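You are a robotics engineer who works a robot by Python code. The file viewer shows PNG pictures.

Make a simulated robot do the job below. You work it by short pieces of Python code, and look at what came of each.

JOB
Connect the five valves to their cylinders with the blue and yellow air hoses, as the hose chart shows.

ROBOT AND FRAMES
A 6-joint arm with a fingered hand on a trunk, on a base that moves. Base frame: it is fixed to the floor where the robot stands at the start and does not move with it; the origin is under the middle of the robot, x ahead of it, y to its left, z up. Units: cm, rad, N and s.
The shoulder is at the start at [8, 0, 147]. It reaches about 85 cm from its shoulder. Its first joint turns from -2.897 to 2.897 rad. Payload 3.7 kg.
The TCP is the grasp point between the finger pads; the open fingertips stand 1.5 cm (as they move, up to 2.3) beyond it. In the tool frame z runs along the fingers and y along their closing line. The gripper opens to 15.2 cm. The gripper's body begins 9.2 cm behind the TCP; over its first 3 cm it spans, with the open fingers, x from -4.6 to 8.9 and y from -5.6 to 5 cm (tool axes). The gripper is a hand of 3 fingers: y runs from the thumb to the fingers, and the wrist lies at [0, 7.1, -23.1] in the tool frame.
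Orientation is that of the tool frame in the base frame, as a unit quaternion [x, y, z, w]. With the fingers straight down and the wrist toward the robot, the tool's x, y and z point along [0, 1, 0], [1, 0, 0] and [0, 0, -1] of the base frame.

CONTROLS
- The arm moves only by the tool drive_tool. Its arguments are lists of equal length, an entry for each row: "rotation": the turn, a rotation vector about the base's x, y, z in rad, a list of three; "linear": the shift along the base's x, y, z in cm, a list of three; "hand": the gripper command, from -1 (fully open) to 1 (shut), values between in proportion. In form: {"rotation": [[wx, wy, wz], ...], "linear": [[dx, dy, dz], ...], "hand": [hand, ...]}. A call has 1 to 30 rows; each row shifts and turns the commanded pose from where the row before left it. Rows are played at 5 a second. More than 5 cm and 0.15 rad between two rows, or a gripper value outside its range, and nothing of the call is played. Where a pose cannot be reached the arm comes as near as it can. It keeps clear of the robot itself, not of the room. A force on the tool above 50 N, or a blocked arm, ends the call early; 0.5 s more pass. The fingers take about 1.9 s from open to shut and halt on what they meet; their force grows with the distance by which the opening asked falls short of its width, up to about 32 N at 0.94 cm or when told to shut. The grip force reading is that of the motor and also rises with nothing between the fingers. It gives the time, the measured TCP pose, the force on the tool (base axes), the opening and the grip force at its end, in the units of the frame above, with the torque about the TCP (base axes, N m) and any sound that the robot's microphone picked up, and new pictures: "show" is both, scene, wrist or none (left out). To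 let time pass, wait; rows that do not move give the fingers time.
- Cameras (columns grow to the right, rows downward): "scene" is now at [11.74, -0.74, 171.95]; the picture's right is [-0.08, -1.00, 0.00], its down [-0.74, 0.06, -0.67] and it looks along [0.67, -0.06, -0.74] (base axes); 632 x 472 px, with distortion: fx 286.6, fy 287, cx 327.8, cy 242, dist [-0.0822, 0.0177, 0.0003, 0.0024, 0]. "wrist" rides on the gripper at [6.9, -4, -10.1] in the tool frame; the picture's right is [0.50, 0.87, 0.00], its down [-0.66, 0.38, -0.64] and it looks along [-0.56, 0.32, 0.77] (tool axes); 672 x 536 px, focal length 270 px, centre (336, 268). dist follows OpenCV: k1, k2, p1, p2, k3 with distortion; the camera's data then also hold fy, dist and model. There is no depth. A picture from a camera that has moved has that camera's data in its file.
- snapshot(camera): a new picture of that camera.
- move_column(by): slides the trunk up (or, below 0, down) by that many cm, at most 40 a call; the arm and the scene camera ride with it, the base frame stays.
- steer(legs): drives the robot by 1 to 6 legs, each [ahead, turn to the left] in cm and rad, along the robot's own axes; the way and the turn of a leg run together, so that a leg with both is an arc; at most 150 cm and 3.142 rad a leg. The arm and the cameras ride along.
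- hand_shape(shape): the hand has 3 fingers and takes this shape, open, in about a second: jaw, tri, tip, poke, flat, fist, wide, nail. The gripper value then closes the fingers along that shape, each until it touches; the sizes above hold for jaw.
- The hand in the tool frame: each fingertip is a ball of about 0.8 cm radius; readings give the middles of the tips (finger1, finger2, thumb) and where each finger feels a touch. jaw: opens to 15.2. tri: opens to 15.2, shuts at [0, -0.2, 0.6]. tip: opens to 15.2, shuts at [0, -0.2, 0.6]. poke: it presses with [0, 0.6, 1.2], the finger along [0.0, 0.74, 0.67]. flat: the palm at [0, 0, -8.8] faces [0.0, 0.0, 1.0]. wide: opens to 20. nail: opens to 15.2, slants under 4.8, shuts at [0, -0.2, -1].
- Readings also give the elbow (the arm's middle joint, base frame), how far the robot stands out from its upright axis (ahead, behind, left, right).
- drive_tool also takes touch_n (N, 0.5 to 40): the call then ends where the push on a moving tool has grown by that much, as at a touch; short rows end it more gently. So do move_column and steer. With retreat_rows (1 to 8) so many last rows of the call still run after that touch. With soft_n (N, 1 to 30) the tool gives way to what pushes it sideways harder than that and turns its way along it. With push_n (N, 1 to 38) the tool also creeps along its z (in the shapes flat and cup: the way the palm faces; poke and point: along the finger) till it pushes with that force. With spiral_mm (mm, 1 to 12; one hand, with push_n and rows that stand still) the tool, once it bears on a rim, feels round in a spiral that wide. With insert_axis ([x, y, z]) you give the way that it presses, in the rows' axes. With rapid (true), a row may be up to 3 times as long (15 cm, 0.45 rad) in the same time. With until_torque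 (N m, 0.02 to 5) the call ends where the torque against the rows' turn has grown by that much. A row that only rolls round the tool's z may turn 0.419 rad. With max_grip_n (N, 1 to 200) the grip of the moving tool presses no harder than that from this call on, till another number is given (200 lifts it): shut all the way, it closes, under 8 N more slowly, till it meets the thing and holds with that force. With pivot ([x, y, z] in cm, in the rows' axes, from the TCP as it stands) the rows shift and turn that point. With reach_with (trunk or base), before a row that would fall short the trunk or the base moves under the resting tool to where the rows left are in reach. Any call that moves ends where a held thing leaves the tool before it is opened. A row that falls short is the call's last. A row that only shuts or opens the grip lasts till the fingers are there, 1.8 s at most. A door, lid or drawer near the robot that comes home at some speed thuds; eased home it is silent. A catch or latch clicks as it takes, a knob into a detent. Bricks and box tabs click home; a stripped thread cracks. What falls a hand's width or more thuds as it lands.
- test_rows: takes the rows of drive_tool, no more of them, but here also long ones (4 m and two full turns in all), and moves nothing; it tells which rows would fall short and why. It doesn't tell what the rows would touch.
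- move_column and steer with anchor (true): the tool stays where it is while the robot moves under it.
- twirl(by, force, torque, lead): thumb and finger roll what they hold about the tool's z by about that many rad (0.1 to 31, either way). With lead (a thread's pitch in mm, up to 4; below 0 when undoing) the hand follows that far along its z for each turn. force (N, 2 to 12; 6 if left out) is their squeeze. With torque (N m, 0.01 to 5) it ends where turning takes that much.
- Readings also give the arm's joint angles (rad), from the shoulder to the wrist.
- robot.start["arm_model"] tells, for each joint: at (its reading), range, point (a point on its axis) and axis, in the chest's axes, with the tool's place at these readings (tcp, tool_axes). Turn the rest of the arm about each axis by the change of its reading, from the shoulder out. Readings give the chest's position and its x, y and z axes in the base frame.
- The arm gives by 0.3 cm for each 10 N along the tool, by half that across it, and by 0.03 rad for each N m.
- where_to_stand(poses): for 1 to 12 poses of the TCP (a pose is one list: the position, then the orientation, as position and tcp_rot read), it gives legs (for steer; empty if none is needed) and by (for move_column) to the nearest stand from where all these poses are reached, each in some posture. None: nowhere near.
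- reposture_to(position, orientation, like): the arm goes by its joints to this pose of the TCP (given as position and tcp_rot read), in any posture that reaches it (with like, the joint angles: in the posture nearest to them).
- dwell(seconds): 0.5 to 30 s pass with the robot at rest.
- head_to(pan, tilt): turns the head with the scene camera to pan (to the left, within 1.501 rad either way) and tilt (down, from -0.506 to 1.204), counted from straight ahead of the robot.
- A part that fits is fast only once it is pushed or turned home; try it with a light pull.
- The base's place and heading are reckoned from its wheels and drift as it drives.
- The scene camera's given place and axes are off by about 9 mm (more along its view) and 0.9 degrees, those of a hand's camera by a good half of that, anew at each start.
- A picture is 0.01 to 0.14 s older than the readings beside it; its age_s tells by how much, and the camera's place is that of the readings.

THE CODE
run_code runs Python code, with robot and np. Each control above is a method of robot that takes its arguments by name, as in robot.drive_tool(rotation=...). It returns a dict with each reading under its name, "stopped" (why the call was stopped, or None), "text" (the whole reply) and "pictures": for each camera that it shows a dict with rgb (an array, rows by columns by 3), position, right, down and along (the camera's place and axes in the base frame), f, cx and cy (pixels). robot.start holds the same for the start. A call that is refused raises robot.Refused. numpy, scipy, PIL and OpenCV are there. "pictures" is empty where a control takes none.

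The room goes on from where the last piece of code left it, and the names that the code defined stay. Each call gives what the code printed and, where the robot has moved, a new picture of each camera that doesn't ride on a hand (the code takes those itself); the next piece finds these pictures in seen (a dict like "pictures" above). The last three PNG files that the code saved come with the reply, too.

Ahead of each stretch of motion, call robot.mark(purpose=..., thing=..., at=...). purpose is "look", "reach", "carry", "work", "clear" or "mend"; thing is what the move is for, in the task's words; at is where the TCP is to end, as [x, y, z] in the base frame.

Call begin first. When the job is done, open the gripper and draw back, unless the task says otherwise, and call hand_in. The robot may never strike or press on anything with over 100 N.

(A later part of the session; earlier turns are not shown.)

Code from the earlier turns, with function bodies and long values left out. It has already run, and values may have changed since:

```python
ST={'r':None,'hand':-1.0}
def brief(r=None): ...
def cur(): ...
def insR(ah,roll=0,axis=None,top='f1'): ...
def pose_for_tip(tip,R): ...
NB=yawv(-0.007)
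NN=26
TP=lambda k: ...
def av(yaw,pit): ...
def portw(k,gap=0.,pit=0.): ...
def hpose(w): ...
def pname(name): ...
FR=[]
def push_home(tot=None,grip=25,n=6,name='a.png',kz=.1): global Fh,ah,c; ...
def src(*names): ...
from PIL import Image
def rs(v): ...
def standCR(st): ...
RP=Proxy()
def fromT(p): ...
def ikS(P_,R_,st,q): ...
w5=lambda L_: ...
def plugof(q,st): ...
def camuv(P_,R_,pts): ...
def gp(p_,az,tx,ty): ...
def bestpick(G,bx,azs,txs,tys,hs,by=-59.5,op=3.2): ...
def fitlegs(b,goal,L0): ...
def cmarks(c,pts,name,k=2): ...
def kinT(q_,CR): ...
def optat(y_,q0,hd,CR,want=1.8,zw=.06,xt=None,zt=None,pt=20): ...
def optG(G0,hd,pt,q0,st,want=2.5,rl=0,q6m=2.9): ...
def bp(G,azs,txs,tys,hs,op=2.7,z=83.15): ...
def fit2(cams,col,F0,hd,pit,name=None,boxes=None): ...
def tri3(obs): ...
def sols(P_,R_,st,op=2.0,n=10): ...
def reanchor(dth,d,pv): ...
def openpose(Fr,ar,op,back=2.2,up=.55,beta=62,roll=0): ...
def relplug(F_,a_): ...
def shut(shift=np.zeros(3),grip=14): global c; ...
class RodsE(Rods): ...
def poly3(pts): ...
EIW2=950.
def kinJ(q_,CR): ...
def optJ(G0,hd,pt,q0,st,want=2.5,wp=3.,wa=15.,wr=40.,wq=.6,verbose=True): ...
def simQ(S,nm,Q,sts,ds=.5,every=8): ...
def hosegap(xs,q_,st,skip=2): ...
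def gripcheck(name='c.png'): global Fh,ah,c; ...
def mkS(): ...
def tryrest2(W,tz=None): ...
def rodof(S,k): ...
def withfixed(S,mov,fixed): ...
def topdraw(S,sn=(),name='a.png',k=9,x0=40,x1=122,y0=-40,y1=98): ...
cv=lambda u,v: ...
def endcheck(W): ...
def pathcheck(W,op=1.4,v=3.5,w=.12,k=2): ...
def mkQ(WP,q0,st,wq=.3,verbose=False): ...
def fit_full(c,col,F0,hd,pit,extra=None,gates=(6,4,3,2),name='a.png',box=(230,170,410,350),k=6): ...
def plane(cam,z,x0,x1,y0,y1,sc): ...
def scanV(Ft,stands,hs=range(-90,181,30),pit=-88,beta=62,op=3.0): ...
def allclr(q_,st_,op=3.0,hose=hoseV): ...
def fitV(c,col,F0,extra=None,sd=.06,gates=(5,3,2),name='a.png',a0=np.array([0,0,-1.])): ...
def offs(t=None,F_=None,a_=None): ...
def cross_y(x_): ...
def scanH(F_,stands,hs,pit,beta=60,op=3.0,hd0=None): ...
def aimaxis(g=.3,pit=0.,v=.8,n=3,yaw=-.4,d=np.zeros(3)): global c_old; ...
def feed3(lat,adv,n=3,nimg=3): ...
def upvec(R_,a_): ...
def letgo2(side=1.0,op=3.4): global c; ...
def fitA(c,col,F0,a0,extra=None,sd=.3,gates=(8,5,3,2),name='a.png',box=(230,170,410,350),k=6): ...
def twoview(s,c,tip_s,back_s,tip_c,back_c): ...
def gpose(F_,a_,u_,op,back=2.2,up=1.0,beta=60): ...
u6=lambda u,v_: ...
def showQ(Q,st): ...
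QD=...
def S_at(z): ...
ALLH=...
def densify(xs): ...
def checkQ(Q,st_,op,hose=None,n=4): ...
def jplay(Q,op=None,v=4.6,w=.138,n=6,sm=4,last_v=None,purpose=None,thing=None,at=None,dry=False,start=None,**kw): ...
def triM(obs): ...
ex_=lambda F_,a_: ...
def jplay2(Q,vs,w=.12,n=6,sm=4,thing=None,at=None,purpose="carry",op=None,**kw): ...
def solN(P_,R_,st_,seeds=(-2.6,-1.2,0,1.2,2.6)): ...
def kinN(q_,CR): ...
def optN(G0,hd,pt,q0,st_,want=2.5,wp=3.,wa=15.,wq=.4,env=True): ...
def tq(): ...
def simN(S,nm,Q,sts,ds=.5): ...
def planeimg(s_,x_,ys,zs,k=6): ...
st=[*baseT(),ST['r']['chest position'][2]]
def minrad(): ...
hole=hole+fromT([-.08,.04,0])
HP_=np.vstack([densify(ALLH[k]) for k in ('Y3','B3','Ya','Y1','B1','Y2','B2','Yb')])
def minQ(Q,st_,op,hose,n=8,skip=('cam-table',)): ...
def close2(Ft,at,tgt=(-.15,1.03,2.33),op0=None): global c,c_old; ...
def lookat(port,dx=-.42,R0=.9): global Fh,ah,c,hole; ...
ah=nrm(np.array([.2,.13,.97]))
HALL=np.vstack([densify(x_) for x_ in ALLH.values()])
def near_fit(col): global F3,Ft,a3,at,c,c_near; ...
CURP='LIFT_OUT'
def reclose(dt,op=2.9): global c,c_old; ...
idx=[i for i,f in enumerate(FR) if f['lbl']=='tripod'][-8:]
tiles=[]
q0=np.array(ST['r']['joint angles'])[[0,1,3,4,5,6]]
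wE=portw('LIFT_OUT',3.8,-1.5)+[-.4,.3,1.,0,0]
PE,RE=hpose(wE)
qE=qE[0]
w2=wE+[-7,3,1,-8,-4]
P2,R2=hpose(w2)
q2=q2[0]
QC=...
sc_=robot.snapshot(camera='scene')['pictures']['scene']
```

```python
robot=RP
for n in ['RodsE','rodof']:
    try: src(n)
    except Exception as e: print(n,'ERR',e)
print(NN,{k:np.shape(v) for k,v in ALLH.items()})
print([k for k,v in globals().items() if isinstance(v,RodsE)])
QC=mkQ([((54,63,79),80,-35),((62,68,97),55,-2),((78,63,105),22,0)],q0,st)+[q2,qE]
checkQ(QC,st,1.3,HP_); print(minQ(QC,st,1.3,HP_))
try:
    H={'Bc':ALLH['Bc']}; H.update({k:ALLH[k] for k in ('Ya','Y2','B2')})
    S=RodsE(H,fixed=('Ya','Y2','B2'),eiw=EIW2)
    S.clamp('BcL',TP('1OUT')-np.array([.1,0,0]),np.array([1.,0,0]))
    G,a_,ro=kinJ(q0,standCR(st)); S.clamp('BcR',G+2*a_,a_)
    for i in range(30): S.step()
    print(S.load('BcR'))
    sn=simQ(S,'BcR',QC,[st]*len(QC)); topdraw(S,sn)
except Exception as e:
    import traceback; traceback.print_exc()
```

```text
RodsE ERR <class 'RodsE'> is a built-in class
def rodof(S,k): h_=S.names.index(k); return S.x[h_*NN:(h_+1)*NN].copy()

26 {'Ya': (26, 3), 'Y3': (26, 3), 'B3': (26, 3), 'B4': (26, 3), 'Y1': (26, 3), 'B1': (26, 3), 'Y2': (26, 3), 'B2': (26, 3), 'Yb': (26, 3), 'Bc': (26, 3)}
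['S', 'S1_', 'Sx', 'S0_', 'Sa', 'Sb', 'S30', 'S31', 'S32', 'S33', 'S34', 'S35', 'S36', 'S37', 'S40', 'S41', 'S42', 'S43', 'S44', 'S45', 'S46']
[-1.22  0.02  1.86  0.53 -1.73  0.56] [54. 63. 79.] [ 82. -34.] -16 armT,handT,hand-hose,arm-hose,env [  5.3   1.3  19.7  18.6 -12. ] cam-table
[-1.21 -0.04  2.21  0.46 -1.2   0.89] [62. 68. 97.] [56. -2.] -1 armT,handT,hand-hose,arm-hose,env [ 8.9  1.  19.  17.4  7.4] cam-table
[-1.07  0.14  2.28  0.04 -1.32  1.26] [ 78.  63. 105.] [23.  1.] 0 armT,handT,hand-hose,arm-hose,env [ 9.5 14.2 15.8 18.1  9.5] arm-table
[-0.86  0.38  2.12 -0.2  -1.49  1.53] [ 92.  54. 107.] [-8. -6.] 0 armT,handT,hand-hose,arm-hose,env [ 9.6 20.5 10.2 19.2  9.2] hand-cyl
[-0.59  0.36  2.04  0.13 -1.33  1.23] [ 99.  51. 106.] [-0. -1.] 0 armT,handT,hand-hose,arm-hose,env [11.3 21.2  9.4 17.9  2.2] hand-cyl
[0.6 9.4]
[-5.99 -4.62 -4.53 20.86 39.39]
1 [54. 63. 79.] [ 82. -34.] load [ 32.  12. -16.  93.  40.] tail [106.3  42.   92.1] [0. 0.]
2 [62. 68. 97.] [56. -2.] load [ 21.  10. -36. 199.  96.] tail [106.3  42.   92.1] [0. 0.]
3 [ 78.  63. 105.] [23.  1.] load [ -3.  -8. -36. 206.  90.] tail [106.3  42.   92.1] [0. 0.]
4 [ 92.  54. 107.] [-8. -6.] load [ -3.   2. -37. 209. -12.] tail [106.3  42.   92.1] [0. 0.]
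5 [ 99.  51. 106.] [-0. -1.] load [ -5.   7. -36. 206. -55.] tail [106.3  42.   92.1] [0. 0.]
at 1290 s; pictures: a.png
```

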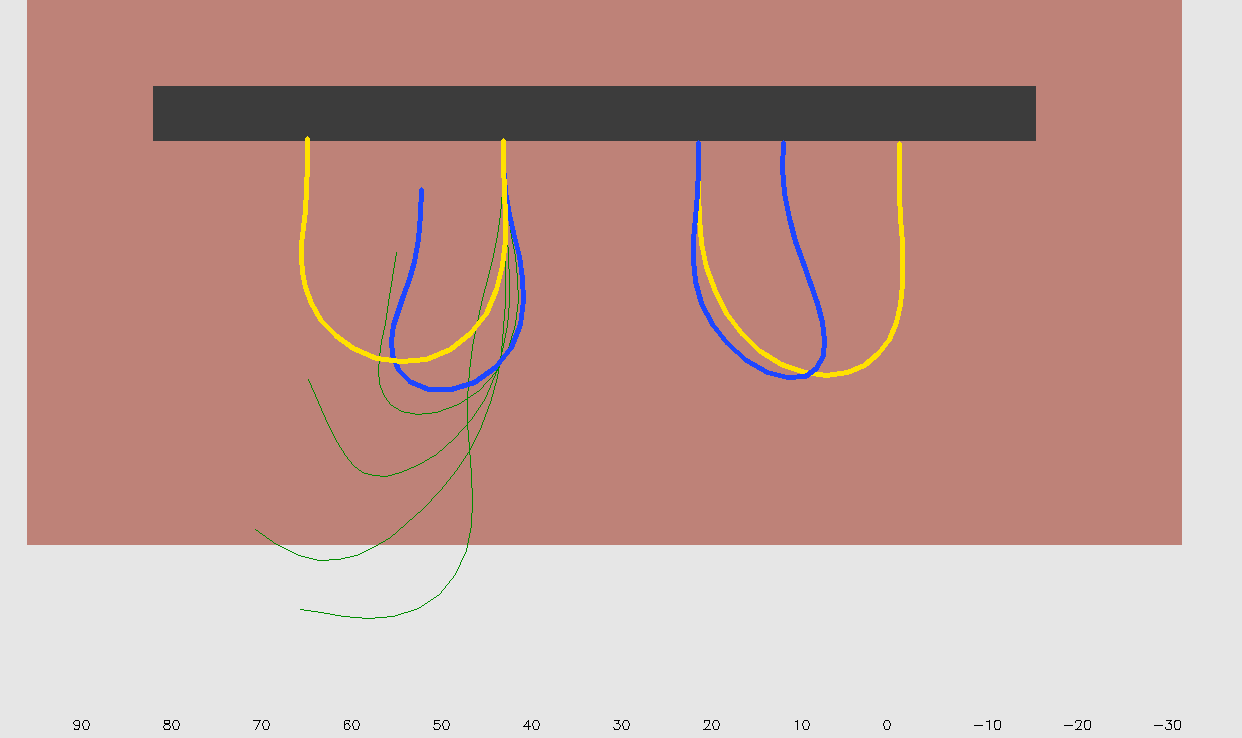

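```python
robot=RP
def trial(QC):
    H={'Bc':ALLH['Bc'],'B4':ALLH['B4']}; H.update({k:ALLH[k] for k in ('Ya',)})
    S=RodsE(H,fixed=('Ya',),eiw=EIW2)
    S.clamp('BcL',TP('1OUT')-np.array([.1,0,0]),np.array([1.,0,0]))
    G,a_,ro=kinJ(q0,standCR(st)); S.clamp('BcR',G+2*a_,a_)
    for i in range(20): S.step()
    b0=rodof(S,'B4')
    sn=simQ(S,'BcR',QC,[st]*len(QC)); print('B4 moved',np.linalg.norm(rodof(S,'B4')-b0,axis=1).max().round(1)); checkQ(QC,st,1.3,HP_); print(minQ(QC,st,1.3,HP_)); return S,sn
QA=[q0,np.array([-1.72,.12,1.6,-.6,-1.6,-.1]),np.array([-1.48,.22,1.98,-.1,-1.48,.7]),np.array([-1.1,.30,2.1,.1,-1.42,1.05]),q2,qE]
S,sn=trial(QA); topdraw(S,sn)
QB=[q0,np.array([-1.68,.16,1.62,-.5,-1.62,-.1]),np.array([-1.42,.30,1.92,-.05,-1.5,.65]),np.array([-1.08,.40,2.0,.05,-1.45,1.1]),q2,qE]
S_b,sn=trial(QB); topdraw(S_b,sn,'b.png')
```

```text
1 [52. 68. 77.] [ 89. -32.] load [ 31.  11. -15.  67.  33.] tail [106.3  42.   92.1] [0. 0.]
2 [59. 75. 97.] [62.  0.] load [ 22. -19. -41. 206. 156.] tail [106.3  42.   92.1] [0. 0.]
3 [ 77.  70. 105.] [33.  1.] load [ -3. -16. -39. 207. 145.] tail [106.3  42.   92.1] [0. 0.]
4 [ 92.  54. 107.] [-8. -6.] load [ -2.   6. -34. 205. -47.] tail [106.3  42.   92.1] [0. 0.]
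5 [ 99.  51. 106.] [-0. -1.] load [ -3.   9. -32. 180. -82.] tail [106.3  42.   92.1] [0. 0.]
B4 moved 0.4
[-1.72  0.12  1.6  -0.6  -1.6  -0.1 ] [52. 68. 77.] [ 89. -32.] -96 armT,handT,hand-hose,arm-hose,env [  8.8   5.   23.6  23.3 -11.3] cam-table
[-1.48  0.22  1.98 -0.1  -1.48  0.7 ] [59. 75. 97.] [62.  0.] -38 armT,handT,hand-hose,arm-hose,env [11.7  5.9 26.  23.8 -2.9] cam-table
[-1.1   0.3   2.1   0.1  -1.42  1.05] [ 77.  70. 105.] [33.  1.] -11 armT,handT,hand-hose,arm-hose,env [10.7 12.7 16.6 21.5 10.7] arm-table
[-0.86  0.38  2.12 -0.2  -1.49  1.53] [ 92.  54. 107.] [-8. -6.] 0 armT,handT,hand-hose,arm-hose,env [10.8 20.2  9.3 19.2  9.2] hand-cyl
[-0.59  0.36  2.04  0.13 -1.33  1.23] [ 99.  51. 106.] [-0. -1.] 0 armT,handT,hand-hose,arm-hose,env [11.3 21.2  9.4 17.9  2.2] hand-cyl
[2.2 9.3]
1 [52. 70. 79.] [ 90. -31.] load [ 27.   8. -19.  89.  60.] tail [106.3  42.   92.1] [0. 0.]
2 [61. 77. 98.] [62. -0.] load [ 10. -19. -43. 218. 152.] tail [106.3  42.   92.1] [0. 0.]
3 [ 80.  71. 105.] [29. -0.] load [ -4. -17. -42. 218. 141.] tail [106.3  42.   92.1] [0. 0.]
4 [ 92.  54. 107.] [-8. -6.] load [ -2.   6. -36. 216. -54.] tail [106.3  42.   92.1] [0. 0.]
5 [ 99.  51. 106.] [-0. -1.] load [ -3.   9. -32. 178. -85.] tail [106.3  42.   92.1] [0. 0.]
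B4 moved 0.4
[-1.68  0.16  1.62 -0.5  -1.62 -0.1 ] [52. 70. 79.] [ 90. -31.] -89 armT,handT,hand-hose,arm-hose,env [  8.6   5.1  23.6  24.4 -11.1] cam-table
[-1.42  0.3   1.92 -0.05 -1.5   0.65] [61. 77. 98.] [62. -0.] -38 armT,handT,hand-hose,arm-hose,env [12.1  5.9 26.  25.1 -1. ] cam-table
[-1.08  0.4   2.    0.05 -1.45  1.1 ] [ 80.  71. 105.] [29. -0.] -11 armT,handT,hand-hose,arm-hose,env [11.7 13.9 14.9 20.7 11.7] arm-table
[-0.86  0.38  2.12 -0.2  -1.49  1.53] [ 92.  54. 107.] [-8. -6.] 0 armT,handT,hand-hose,arm-hose,env [11.7 20.8  8.9 19.2  9.2] hand-cyl
[-0.59  0.36  2.04  0.13 -1.33  1.23] [ 99.  51. 106.] [-0. -1.] 0 armT,handT,hand-hose,arm-hose,env [11.3 21.2  9.4 17.9  2.2] hand-cyl
[2.2 8.9]
at 1290 s; pictures: a.png, b.png
```

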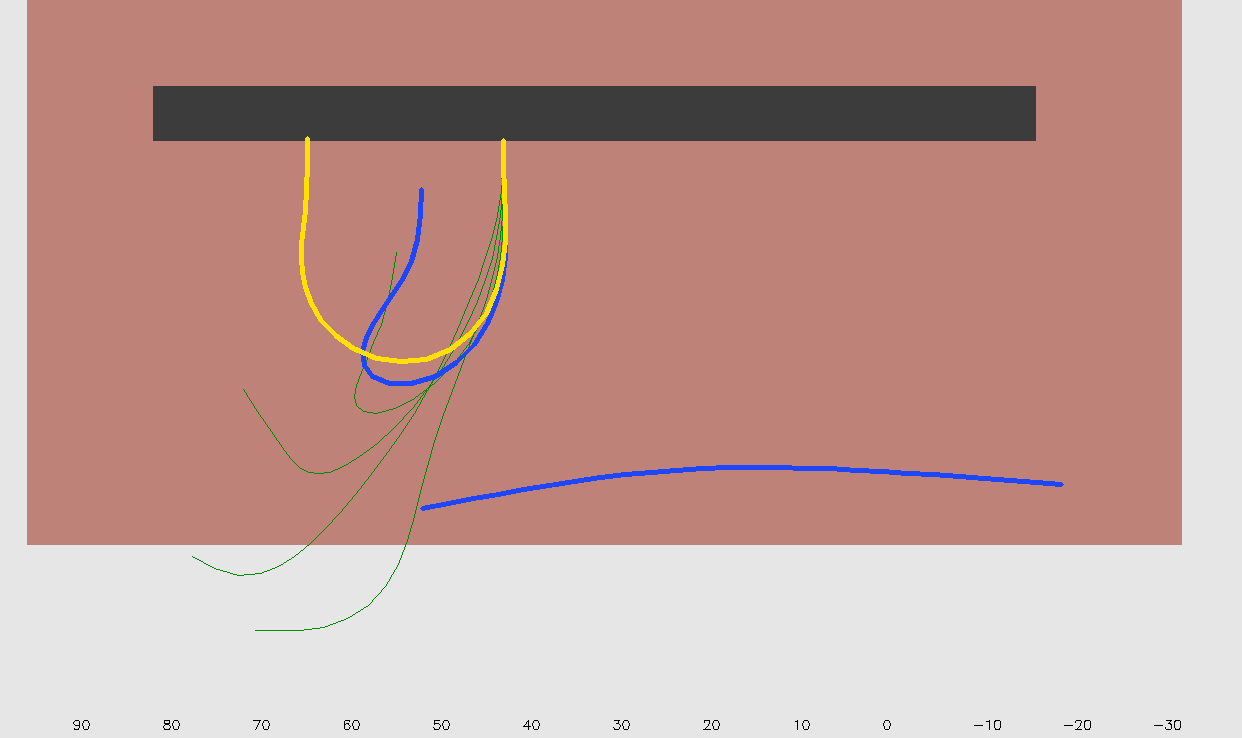

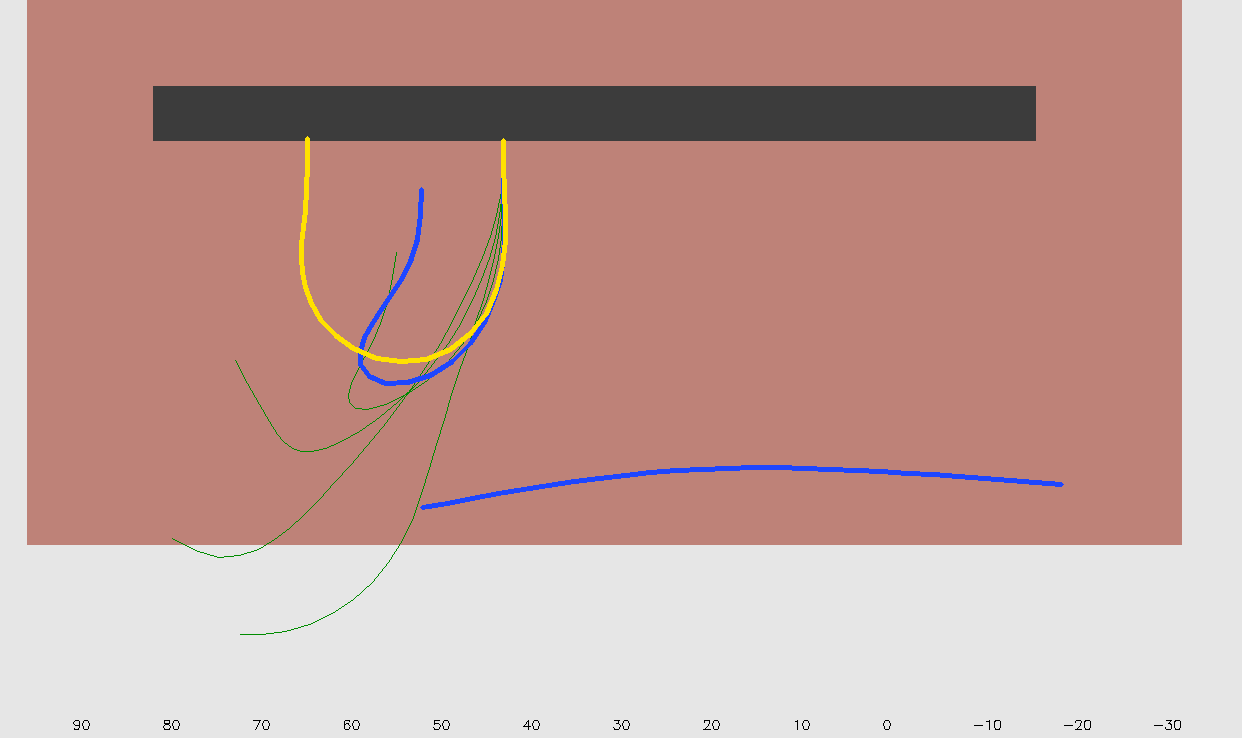

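```python
robot=RP
QC=[q0,np.array([-1.70,.14,1.6,-.55,-1.61,-.1]),np.array([-1.46,.24,1.97,-.08,-1.49,.68]),np.array([-1.1,.33,2.06,.08,-1.43,1.07]),q2,qE]
m=minQ(QC[:-1],st,1.3,HP_); print(m); assert m.min()>=3
ST['hand']=1.
r=jplay2(QC,[2.,2.5,2.8,2.8,1.6],thing=pname('LIFT_OUT'))
tq()
lookat('LIFT_OUT')
```

```text
[4.7 9.1]
rows 44
t 1299.7 stop None P [107.628, 27.189, 105.91] F [0.4, 0.21, -0.2] w 2.03 ff 10.4 q [-0.588, 0.361, 0.0, 2.04, 0.127, -1.337, 1.229] chest z 128.23
   fingertips [[1.09, 0.58, 0.48], [-0.77, 0.56, 0.22], [0.07, -1.6, 0.48]]
   touch [[0.74, 0.14, 0.47], [-0.36, 0.18, 0.19], [0.13, -1.01, 0.28]]
   joints allow a turn about the tool's z of [1.222, -4.538]
rad [1.23 0.95 1.6 ] dir [[-0.35, -0.44, -0.01], [0.41, -0.38, -0.03], [0.06, 0.59, -0.2]] ff 10.4
inhand F [0.44 0.   2.17] a [0.09 0.15 0.98] beta 81.3 lat -4.8 d [1.14 1.34 1.35] back [1.52 1.94 1.93] n 44 13 rms 0.43
hole [106.07  51.15 104.87] [-0.42  0.28  0.3 ] tip-hole [-4.06  0.25  0.7 ] axis [ 1.    0.01 -0.08]
at 1300 s; pictures: scene, a.png, b.png
```

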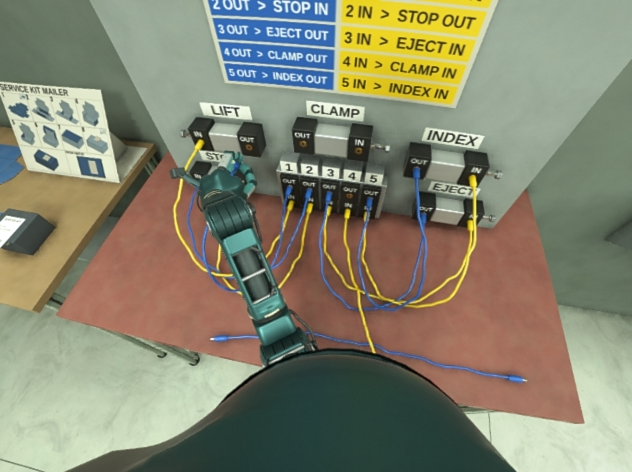

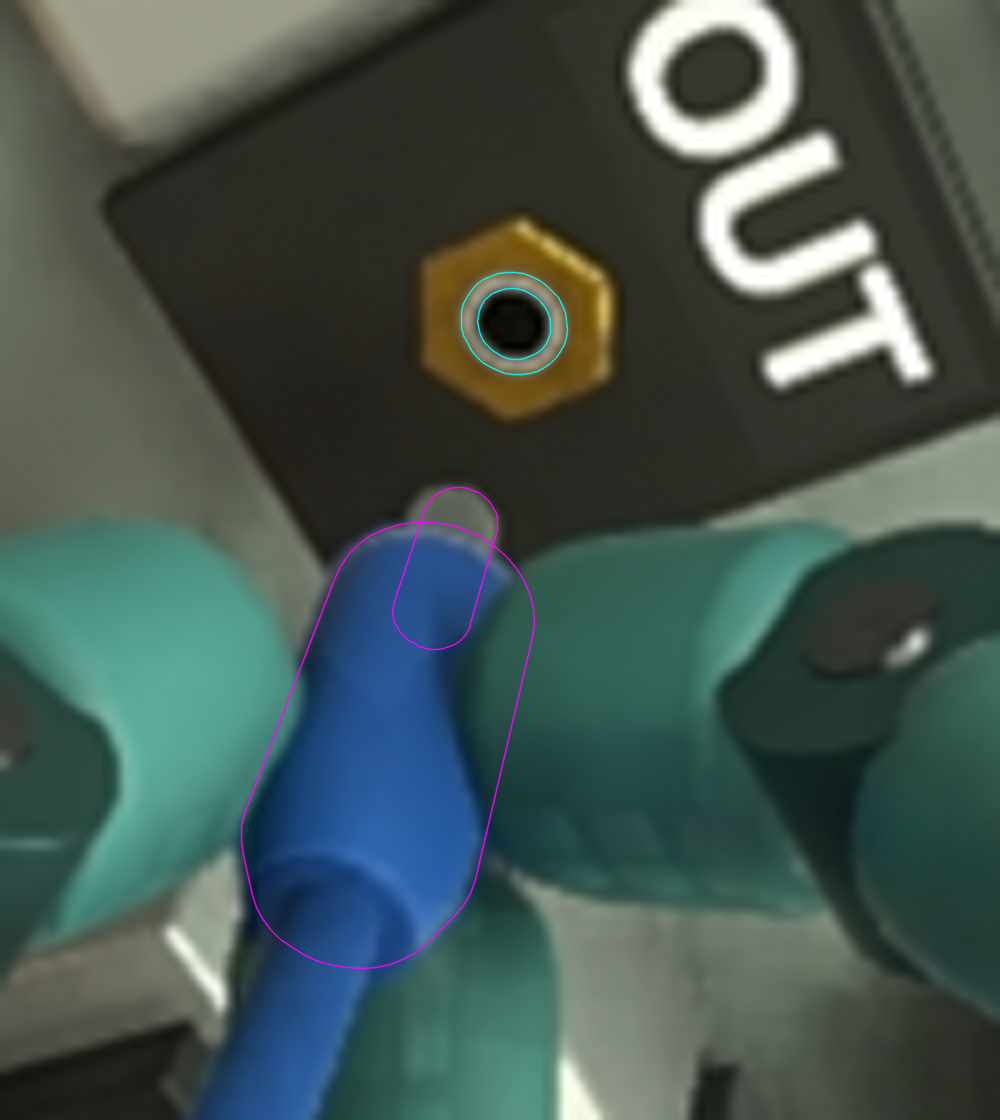

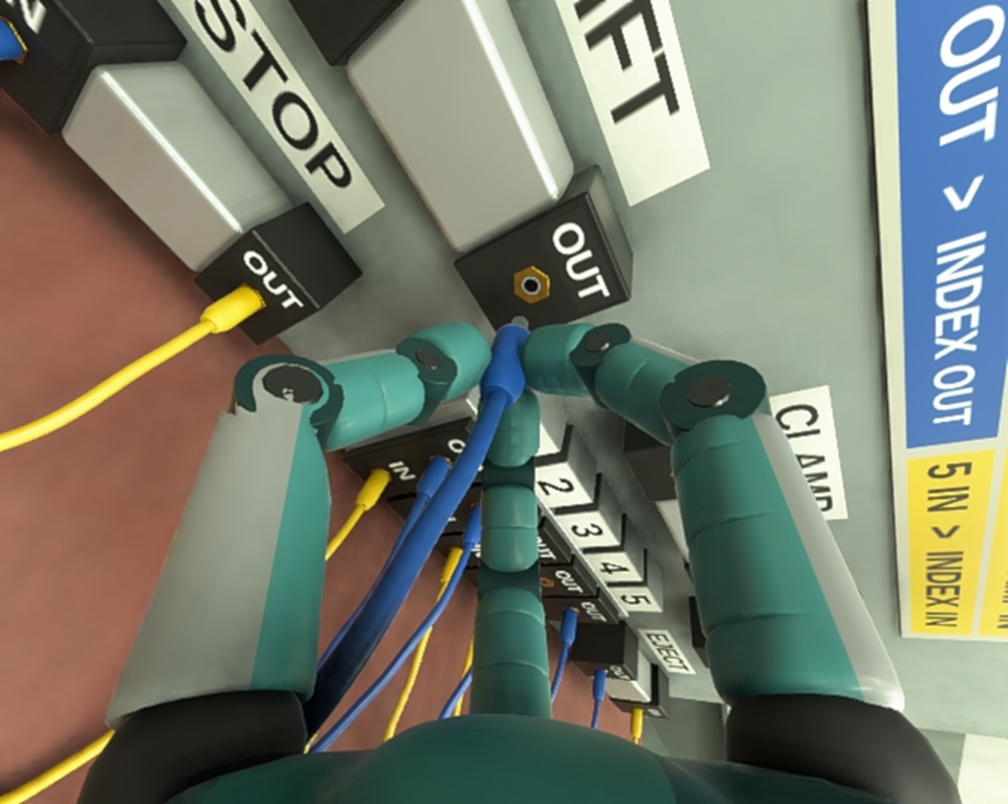

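```python
robot=RP
Ri=insR(ah,0.,fromT(av(-.4,-1.5)))
robot.mark(purpose="carry",thing=pname(CURP),at=pose_for_tip(hole-.35*NB,Ri).tolist())
aimaxis(.35,-1.5)
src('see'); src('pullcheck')
```

```text
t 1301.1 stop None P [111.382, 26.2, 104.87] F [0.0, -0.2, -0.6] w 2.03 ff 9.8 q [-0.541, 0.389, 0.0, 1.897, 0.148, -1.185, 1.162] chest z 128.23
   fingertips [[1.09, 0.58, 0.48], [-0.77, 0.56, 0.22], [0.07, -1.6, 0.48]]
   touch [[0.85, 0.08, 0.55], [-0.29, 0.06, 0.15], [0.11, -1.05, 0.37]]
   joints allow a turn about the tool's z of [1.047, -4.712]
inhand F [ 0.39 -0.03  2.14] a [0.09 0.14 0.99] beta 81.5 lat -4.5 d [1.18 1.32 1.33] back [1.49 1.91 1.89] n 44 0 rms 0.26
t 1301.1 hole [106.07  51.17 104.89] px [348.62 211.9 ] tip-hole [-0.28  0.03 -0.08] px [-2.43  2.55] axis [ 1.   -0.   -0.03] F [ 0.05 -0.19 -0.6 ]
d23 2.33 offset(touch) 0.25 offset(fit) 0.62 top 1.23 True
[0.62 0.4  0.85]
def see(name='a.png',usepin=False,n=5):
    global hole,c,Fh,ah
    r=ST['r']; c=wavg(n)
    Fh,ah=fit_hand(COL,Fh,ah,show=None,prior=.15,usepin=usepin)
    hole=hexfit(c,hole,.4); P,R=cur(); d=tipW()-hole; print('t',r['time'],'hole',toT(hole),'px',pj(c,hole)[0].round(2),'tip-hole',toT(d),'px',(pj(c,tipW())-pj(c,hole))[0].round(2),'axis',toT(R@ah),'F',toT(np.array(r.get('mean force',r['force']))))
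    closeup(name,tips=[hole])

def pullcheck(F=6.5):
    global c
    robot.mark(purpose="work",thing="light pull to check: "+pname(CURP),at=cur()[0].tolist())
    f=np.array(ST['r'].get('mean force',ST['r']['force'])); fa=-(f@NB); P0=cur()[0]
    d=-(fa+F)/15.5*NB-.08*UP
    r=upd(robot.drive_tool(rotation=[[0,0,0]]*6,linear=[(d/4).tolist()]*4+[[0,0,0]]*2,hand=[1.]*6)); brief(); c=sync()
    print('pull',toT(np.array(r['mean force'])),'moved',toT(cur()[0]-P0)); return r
at 1301 s; pictures: scene, a.png
```

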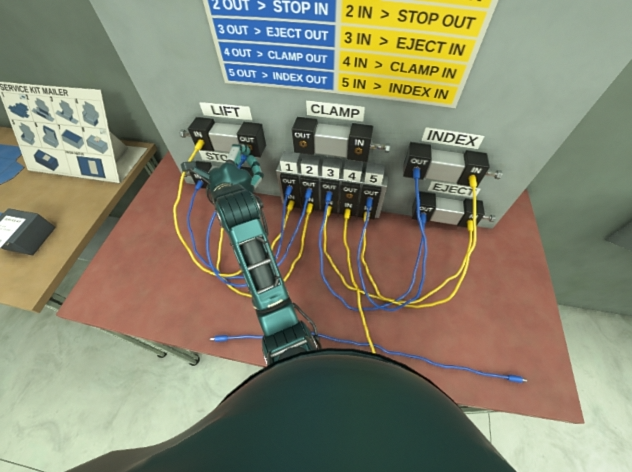

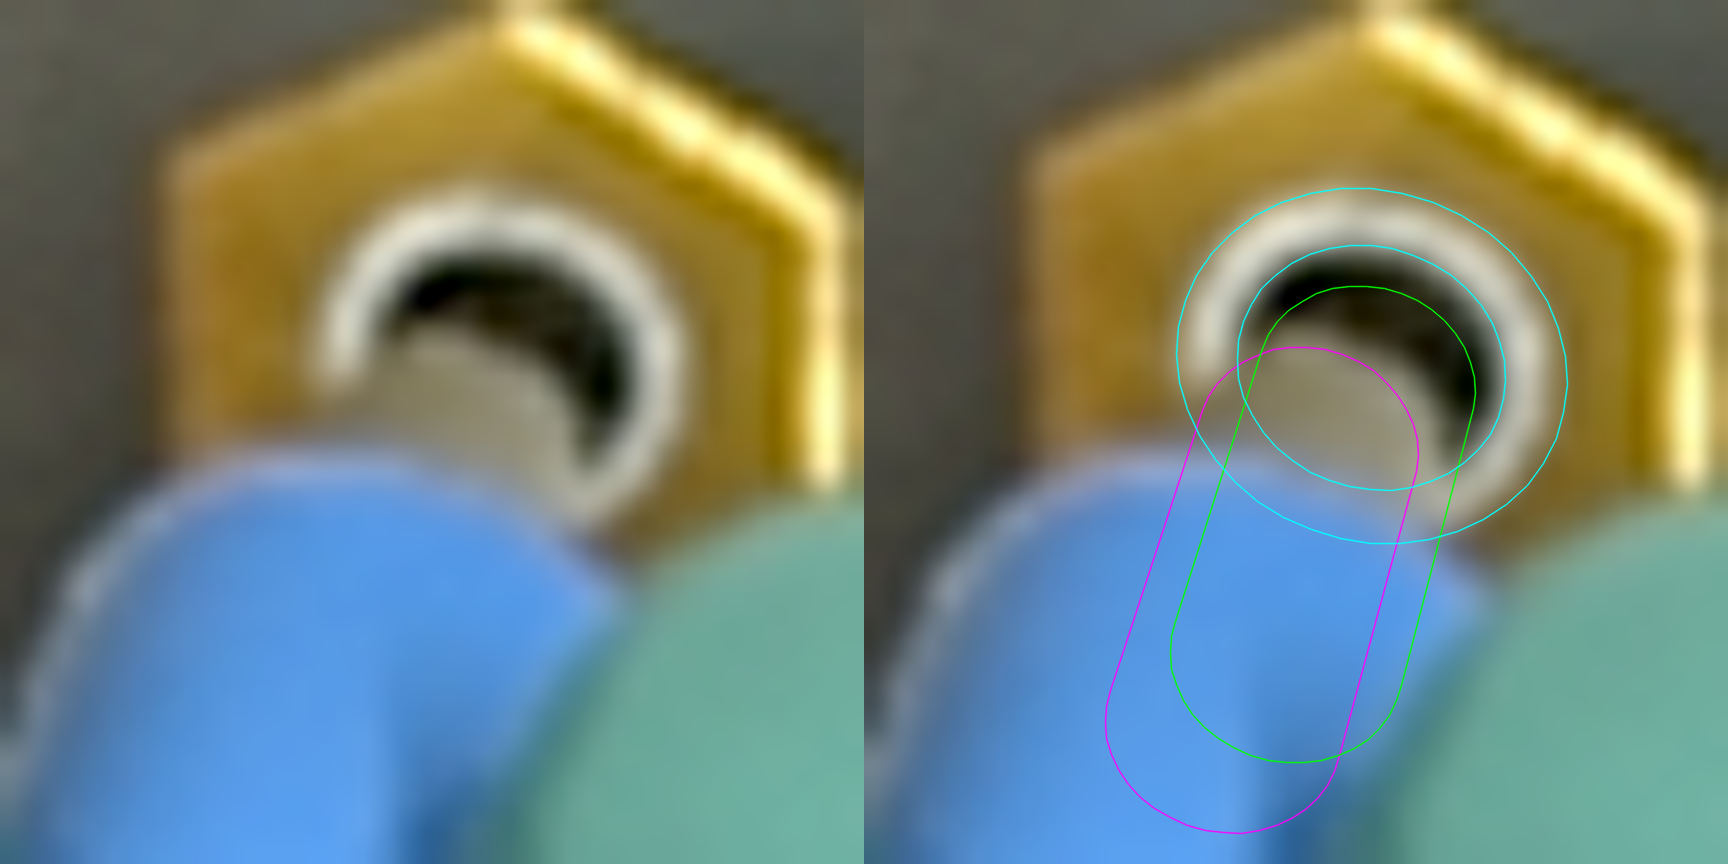

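```python
robot=RP
robot.mark(purpose="work",thing="plug in: "+pname(CURP),at=(cur()[0]+.6*NB).tolist())
feed3((-.02,.04),.62)
```

```text
t 1302.4 stop None P [111.814, 26.046, 104.91] F [-1.1, 0.18, 0.1] w 2.03 ff 9.5 q [-0.534, 0.401, 0.0, 1.874, 0.157, -1.176, 1.154] chest z 128.24
   fingertips [[1.09, 0.58, 0.48], [-0.77, 0.56, 0.22], [0.07, -1.6, 0.48]]
   touch [[0.84, 0.15, 0.45], [-0.36, 0.15, 0.29], [0.09, -1.02, 0.27]]
   joints allow a turn about the tool's z of [1.047, -4.712]
inhand F [ 0.39 -0.01  2.14] a [0.09 0.15 0.98] beta 81.3 lat -5.2 d [1.18 1.32 1.32] back [1.48 1.9  1.91] n 42 0 rms 0.23
t 1302.4 hole [106.07  51.21 104.89] px [347.24 217.31] tip-hole [ 0.27  0.03 -0.07] px [-0.54 -2.44] axis [ 1.   -0.01 -0.03] F [-1.11 -0.08  0.1 ]
d23 2.33 offset(touch) 0.24 offset(fit) 0.62 top 1.23 True
[0.62 0.4  0.85]
at 1303 s; pictures: scene, a.png
```

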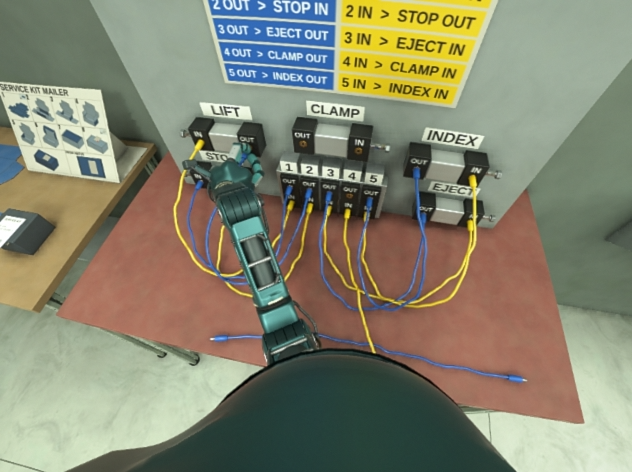

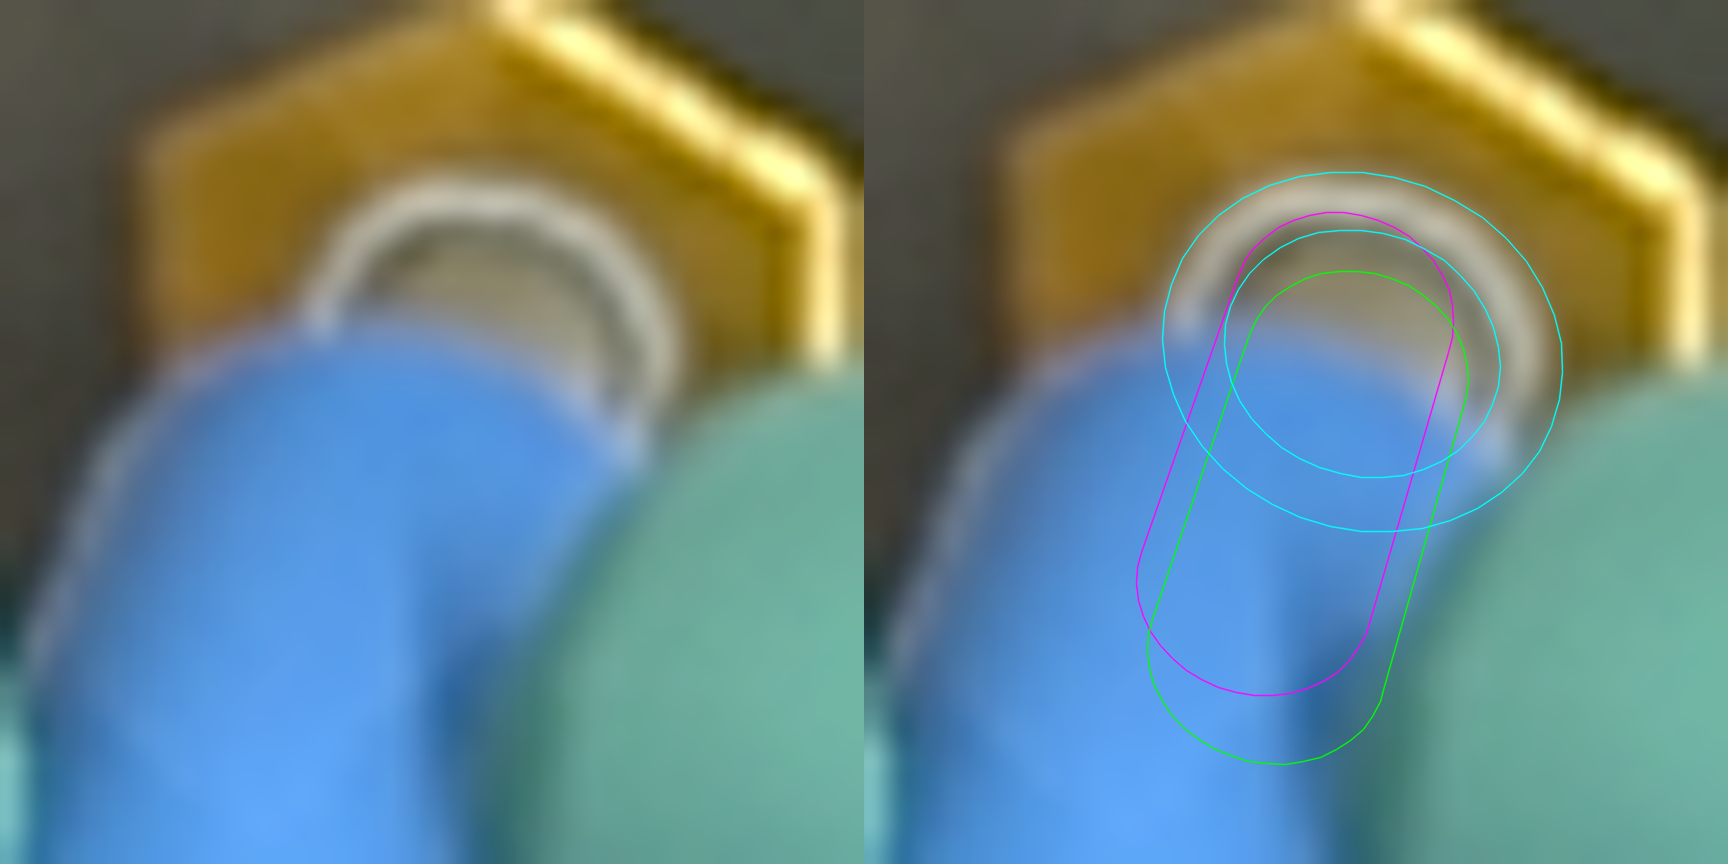

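```python
robot=RP
push_home(tot=1.95,grip=24,kz=0)
```

```text
travel 1.95
t 1304.5 stop None P [112.976, 25.942, 104.95] F [-11.42, 1.64, 1.8] w 1.92 ff 23.8 q [-0.511, 0.431, 0.0, 1.82, 0.185, -1.154, 1.127] chest z 128.18
   mean force [-12.31, 1.99, 1.23]
   fingertips [[1.01, 0.58, 0.32], [-0.56, 0.46, 0.09], [-0.02, -1.52, 0.34]]
   touch [[0.79, 0.26, 0.58], [-0.21, 0.1, 0.12], [0.1, -0.99, 0.28]]
   joints allow a turn about the tool's z of [1.047, -4.712]
   heard snap
inhand F [ 0.38 -0.04  1.83] a [0.04 0.2  0.98] beta 82.1 lat -8.7 d [1.14 1.2  1.2 ] back [1.33 1.64 1.77] n 33 0 rms 0.16
tip-hole [ 1.16 -0.01  0.06] axis [ 1.   -0.07 -0.04] F [-12.44  -0.87   1.23] HEARD snap
t 1305.8 stop None P [112.838, 25.79, 104.9] F [6.71, -0.61, 2.6] w 1.86 ff 24.1 q [-0.52, 0.417, 0.0, 1.845, 0.171, -1.159, 1.14] chest z 128.06
   mean force [6.54, 0.18, 2.45]
   fingertips [[1.11, 0.58, 0.32], [-0.53, 0.41, 0.24], [-0.02, -1.52, 0.34]]
   touch [[0.8, 0.2, 0.6], [-0.18, 0.01, 0.11], [0.1, -1.0, 0.3]]
   joints allow a turn about the tool's z of [1.047, -4.712]
pull [6.33 1.67 2.45] moved [-0.2  -0.09 -0.14]
at 1306 s; pictures: scene, a.png
```

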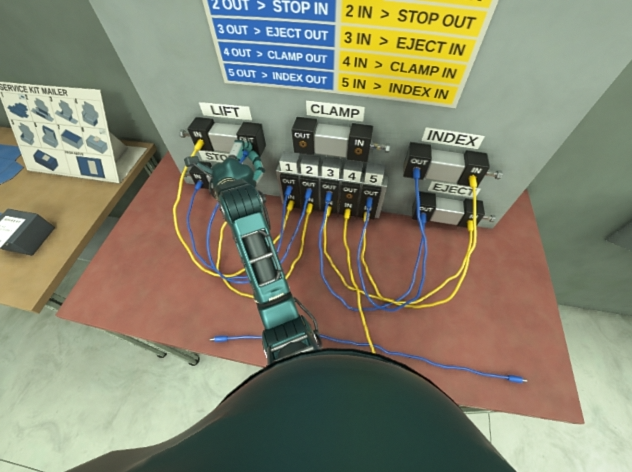

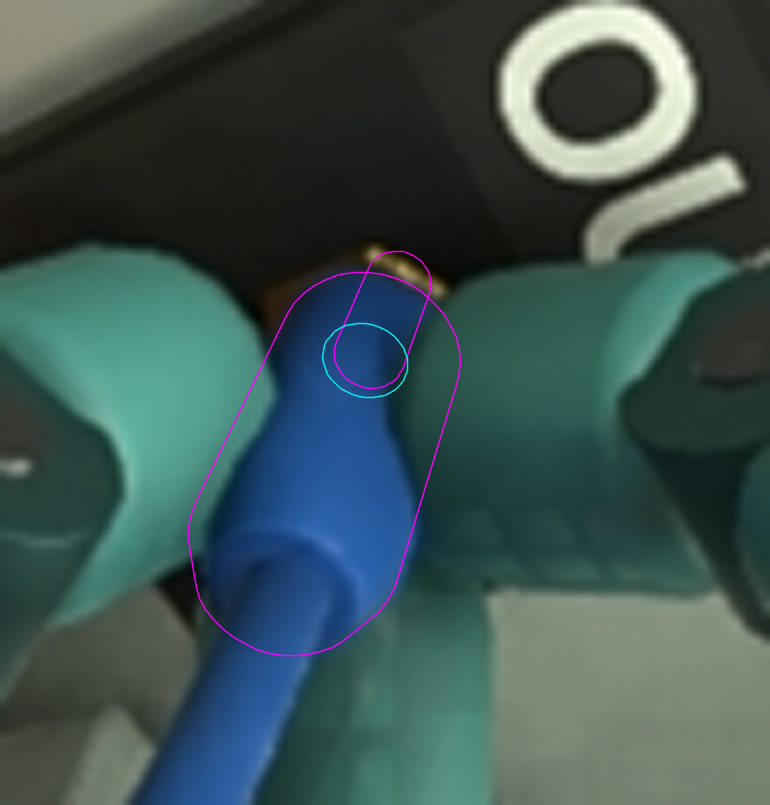

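```python
robot=RP
letgo2(0.3,3.2); brief()
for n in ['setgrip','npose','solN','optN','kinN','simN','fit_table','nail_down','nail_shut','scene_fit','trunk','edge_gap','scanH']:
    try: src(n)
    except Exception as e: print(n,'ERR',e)
for k in ['Q1','Q2','Q3','Q4','Q5']:
    if k in globals():
        try: print(k,np.round(np.array(globals()[k],float),2).tolist())
        except Exception as e: print(k,'?')
```

```text
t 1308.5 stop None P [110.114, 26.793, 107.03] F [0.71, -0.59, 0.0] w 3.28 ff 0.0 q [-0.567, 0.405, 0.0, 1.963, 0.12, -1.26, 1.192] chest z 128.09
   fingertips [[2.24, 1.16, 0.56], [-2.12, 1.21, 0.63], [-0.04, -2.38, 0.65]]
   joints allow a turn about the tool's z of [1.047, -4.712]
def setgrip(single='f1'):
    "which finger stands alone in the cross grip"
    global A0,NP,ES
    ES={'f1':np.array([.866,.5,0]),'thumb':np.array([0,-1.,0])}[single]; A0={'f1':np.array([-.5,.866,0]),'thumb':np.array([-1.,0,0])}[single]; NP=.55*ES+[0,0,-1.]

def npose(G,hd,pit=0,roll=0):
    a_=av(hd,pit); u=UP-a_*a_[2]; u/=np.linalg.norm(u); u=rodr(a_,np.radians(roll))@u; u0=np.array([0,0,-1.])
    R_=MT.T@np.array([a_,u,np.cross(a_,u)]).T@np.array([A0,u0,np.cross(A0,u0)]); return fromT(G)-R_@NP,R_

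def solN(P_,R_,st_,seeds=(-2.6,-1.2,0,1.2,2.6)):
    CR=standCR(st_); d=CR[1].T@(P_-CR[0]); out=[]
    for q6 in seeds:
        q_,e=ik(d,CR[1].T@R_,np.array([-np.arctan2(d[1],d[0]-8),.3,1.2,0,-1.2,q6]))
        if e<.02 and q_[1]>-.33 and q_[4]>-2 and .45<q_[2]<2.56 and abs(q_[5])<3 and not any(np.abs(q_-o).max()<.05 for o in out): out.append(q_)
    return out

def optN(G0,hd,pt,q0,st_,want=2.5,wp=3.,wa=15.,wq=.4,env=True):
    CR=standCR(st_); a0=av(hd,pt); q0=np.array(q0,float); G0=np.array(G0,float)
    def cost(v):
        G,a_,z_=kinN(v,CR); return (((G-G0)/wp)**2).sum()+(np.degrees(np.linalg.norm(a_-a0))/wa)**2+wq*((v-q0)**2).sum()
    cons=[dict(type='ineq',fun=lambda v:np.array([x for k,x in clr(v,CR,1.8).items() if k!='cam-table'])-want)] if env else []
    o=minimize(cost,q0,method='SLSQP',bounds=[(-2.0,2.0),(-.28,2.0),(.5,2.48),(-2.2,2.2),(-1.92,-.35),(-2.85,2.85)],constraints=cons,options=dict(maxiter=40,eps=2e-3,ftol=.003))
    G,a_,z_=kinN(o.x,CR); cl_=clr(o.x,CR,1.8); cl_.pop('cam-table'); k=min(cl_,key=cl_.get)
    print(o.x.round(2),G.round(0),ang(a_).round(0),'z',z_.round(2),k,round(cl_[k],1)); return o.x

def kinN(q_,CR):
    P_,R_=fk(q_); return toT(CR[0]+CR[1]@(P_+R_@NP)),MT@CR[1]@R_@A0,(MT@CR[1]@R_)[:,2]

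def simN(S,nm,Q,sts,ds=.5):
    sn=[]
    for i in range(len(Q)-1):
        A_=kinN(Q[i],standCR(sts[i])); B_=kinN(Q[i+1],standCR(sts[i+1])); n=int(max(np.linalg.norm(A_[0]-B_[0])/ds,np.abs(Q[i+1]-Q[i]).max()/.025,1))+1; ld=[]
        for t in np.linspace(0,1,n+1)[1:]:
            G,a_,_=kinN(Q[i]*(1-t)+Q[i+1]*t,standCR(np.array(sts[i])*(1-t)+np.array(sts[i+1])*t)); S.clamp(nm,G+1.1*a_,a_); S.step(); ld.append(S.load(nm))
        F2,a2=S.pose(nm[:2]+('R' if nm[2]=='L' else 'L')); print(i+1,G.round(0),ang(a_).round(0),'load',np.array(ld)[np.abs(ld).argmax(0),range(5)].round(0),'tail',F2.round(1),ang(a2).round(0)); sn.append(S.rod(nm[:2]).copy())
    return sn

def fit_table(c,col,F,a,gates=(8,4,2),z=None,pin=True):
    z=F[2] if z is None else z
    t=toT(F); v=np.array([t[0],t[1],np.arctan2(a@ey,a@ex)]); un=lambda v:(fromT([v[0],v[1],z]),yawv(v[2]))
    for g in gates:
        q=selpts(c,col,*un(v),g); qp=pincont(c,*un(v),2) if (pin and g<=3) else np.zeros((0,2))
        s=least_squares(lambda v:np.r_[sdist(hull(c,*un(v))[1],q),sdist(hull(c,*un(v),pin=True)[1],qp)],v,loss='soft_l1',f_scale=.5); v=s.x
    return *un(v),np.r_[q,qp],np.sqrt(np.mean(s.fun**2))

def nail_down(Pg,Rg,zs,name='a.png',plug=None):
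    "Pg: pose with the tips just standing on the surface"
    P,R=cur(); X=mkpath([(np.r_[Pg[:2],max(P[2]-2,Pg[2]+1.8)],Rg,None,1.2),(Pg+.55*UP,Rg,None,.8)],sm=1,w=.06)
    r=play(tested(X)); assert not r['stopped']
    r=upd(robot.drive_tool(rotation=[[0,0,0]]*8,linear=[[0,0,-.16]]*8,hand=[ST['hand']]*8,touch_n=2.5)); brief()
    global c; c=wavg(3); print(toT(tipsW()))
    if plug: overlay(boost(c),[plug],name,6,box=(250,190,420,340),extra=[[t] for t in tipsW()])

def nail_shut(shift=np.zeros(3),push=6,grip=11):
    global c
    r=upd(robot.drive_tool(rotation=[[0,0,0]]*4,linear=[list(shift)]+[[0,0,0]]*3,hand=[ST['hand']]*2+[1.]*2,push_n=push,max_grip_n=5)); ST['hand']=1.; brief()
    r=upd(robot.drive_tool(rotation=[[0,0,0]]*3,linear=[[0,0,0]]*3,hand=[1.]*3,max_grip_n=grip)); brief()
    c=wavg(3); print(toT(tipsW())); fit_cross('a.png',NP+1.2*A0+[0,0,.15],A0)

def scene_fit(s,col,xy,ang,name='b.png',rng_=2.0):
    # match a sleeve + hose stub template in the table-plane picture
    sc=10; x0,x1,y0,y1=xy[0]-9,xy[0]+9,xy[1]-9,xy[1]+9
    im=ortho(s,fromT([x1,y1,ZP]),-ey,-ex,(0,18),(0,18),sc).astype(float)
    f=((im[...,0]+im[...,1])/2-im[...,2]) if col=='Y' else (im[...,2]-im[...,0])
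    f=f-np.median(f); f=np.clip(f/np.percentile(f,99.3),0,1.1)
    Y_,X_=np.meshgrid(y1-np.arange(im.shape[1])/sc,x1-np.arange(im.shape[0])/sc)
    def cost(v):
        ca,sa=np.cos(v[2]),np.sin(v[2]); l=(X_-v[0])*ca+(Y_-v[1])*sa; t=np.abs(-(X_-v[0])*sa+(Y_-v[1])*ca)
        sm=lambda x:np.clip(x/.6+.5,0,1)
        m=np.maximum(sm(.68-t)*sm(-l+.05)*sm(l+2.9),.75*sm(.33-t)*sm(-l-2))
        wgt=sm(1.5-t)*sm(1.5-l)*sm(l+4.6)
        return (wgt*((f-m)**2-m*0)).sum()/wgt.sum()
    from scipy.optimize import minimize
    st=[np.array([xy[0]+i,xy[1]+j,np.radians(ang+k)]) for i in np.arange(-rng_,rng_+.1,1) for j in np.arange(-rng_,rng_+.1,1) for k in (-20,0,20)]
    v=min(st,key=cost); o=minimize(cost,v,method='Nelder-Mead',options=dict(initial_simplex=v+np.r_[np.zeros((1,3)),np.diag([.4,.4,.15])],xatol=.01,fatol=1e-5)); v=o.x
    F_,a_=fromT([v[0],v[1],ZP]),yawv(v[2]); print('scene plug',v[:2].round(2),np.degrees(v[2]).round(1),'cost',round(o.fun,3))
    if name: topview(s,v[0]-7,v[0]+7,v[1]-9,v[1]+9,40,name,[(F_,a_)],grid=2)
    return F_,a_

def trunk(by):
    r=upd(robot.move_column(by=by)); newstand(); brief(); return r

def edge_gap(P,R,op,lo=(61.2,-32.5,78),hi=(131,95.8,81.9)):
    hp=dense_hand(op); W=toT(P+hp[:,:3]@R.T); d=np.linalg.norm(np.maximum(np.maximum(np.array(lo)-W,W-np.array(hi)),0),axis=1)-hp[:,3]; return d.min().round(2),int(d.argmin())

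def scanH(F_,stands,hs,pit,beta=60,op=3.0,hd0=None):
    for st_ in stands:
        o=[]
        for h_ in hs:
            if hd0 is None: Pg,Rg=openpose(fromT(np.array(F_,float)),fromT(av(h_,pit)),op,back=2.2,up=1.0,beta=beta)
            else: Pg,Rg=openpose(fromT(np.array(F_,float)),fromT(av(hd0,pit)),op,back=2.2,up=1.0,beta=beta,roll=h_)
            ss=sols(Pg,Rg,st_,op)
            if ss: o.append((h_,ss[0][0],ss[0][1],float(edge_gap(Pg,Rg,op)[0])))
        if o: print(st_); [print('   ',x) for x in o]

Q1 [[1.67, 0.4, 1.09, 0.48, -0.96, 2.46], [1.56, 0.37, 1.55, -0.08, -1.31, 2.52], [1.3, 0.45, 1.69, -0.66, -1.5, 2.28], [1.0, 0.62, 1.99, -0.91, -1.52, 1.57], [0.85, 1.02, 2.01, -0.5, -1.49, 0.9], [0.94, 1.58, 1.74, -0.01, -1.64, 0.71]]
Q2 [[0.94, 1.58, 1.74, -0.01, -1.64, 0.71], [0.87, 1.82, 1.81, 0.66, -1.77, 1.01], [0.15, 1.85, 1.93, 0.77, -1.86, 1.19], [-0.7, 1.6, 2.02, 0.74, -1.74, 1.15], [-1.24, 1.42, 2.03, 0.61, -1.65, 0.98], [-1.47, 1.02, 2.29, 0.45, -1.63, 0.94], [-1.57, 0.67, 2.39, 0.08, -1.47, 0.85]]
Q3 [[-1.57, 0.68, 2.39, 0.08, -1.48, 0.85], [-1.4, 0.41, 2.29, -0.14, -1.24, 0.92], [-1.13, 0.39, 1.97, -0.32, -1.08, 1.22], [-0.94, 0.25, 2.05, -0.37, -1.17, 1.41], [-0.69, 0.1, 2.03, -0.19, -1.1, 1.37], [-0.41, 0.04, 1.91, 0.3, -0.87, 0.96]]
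at 1309 s; pictures: scene, c.png
```

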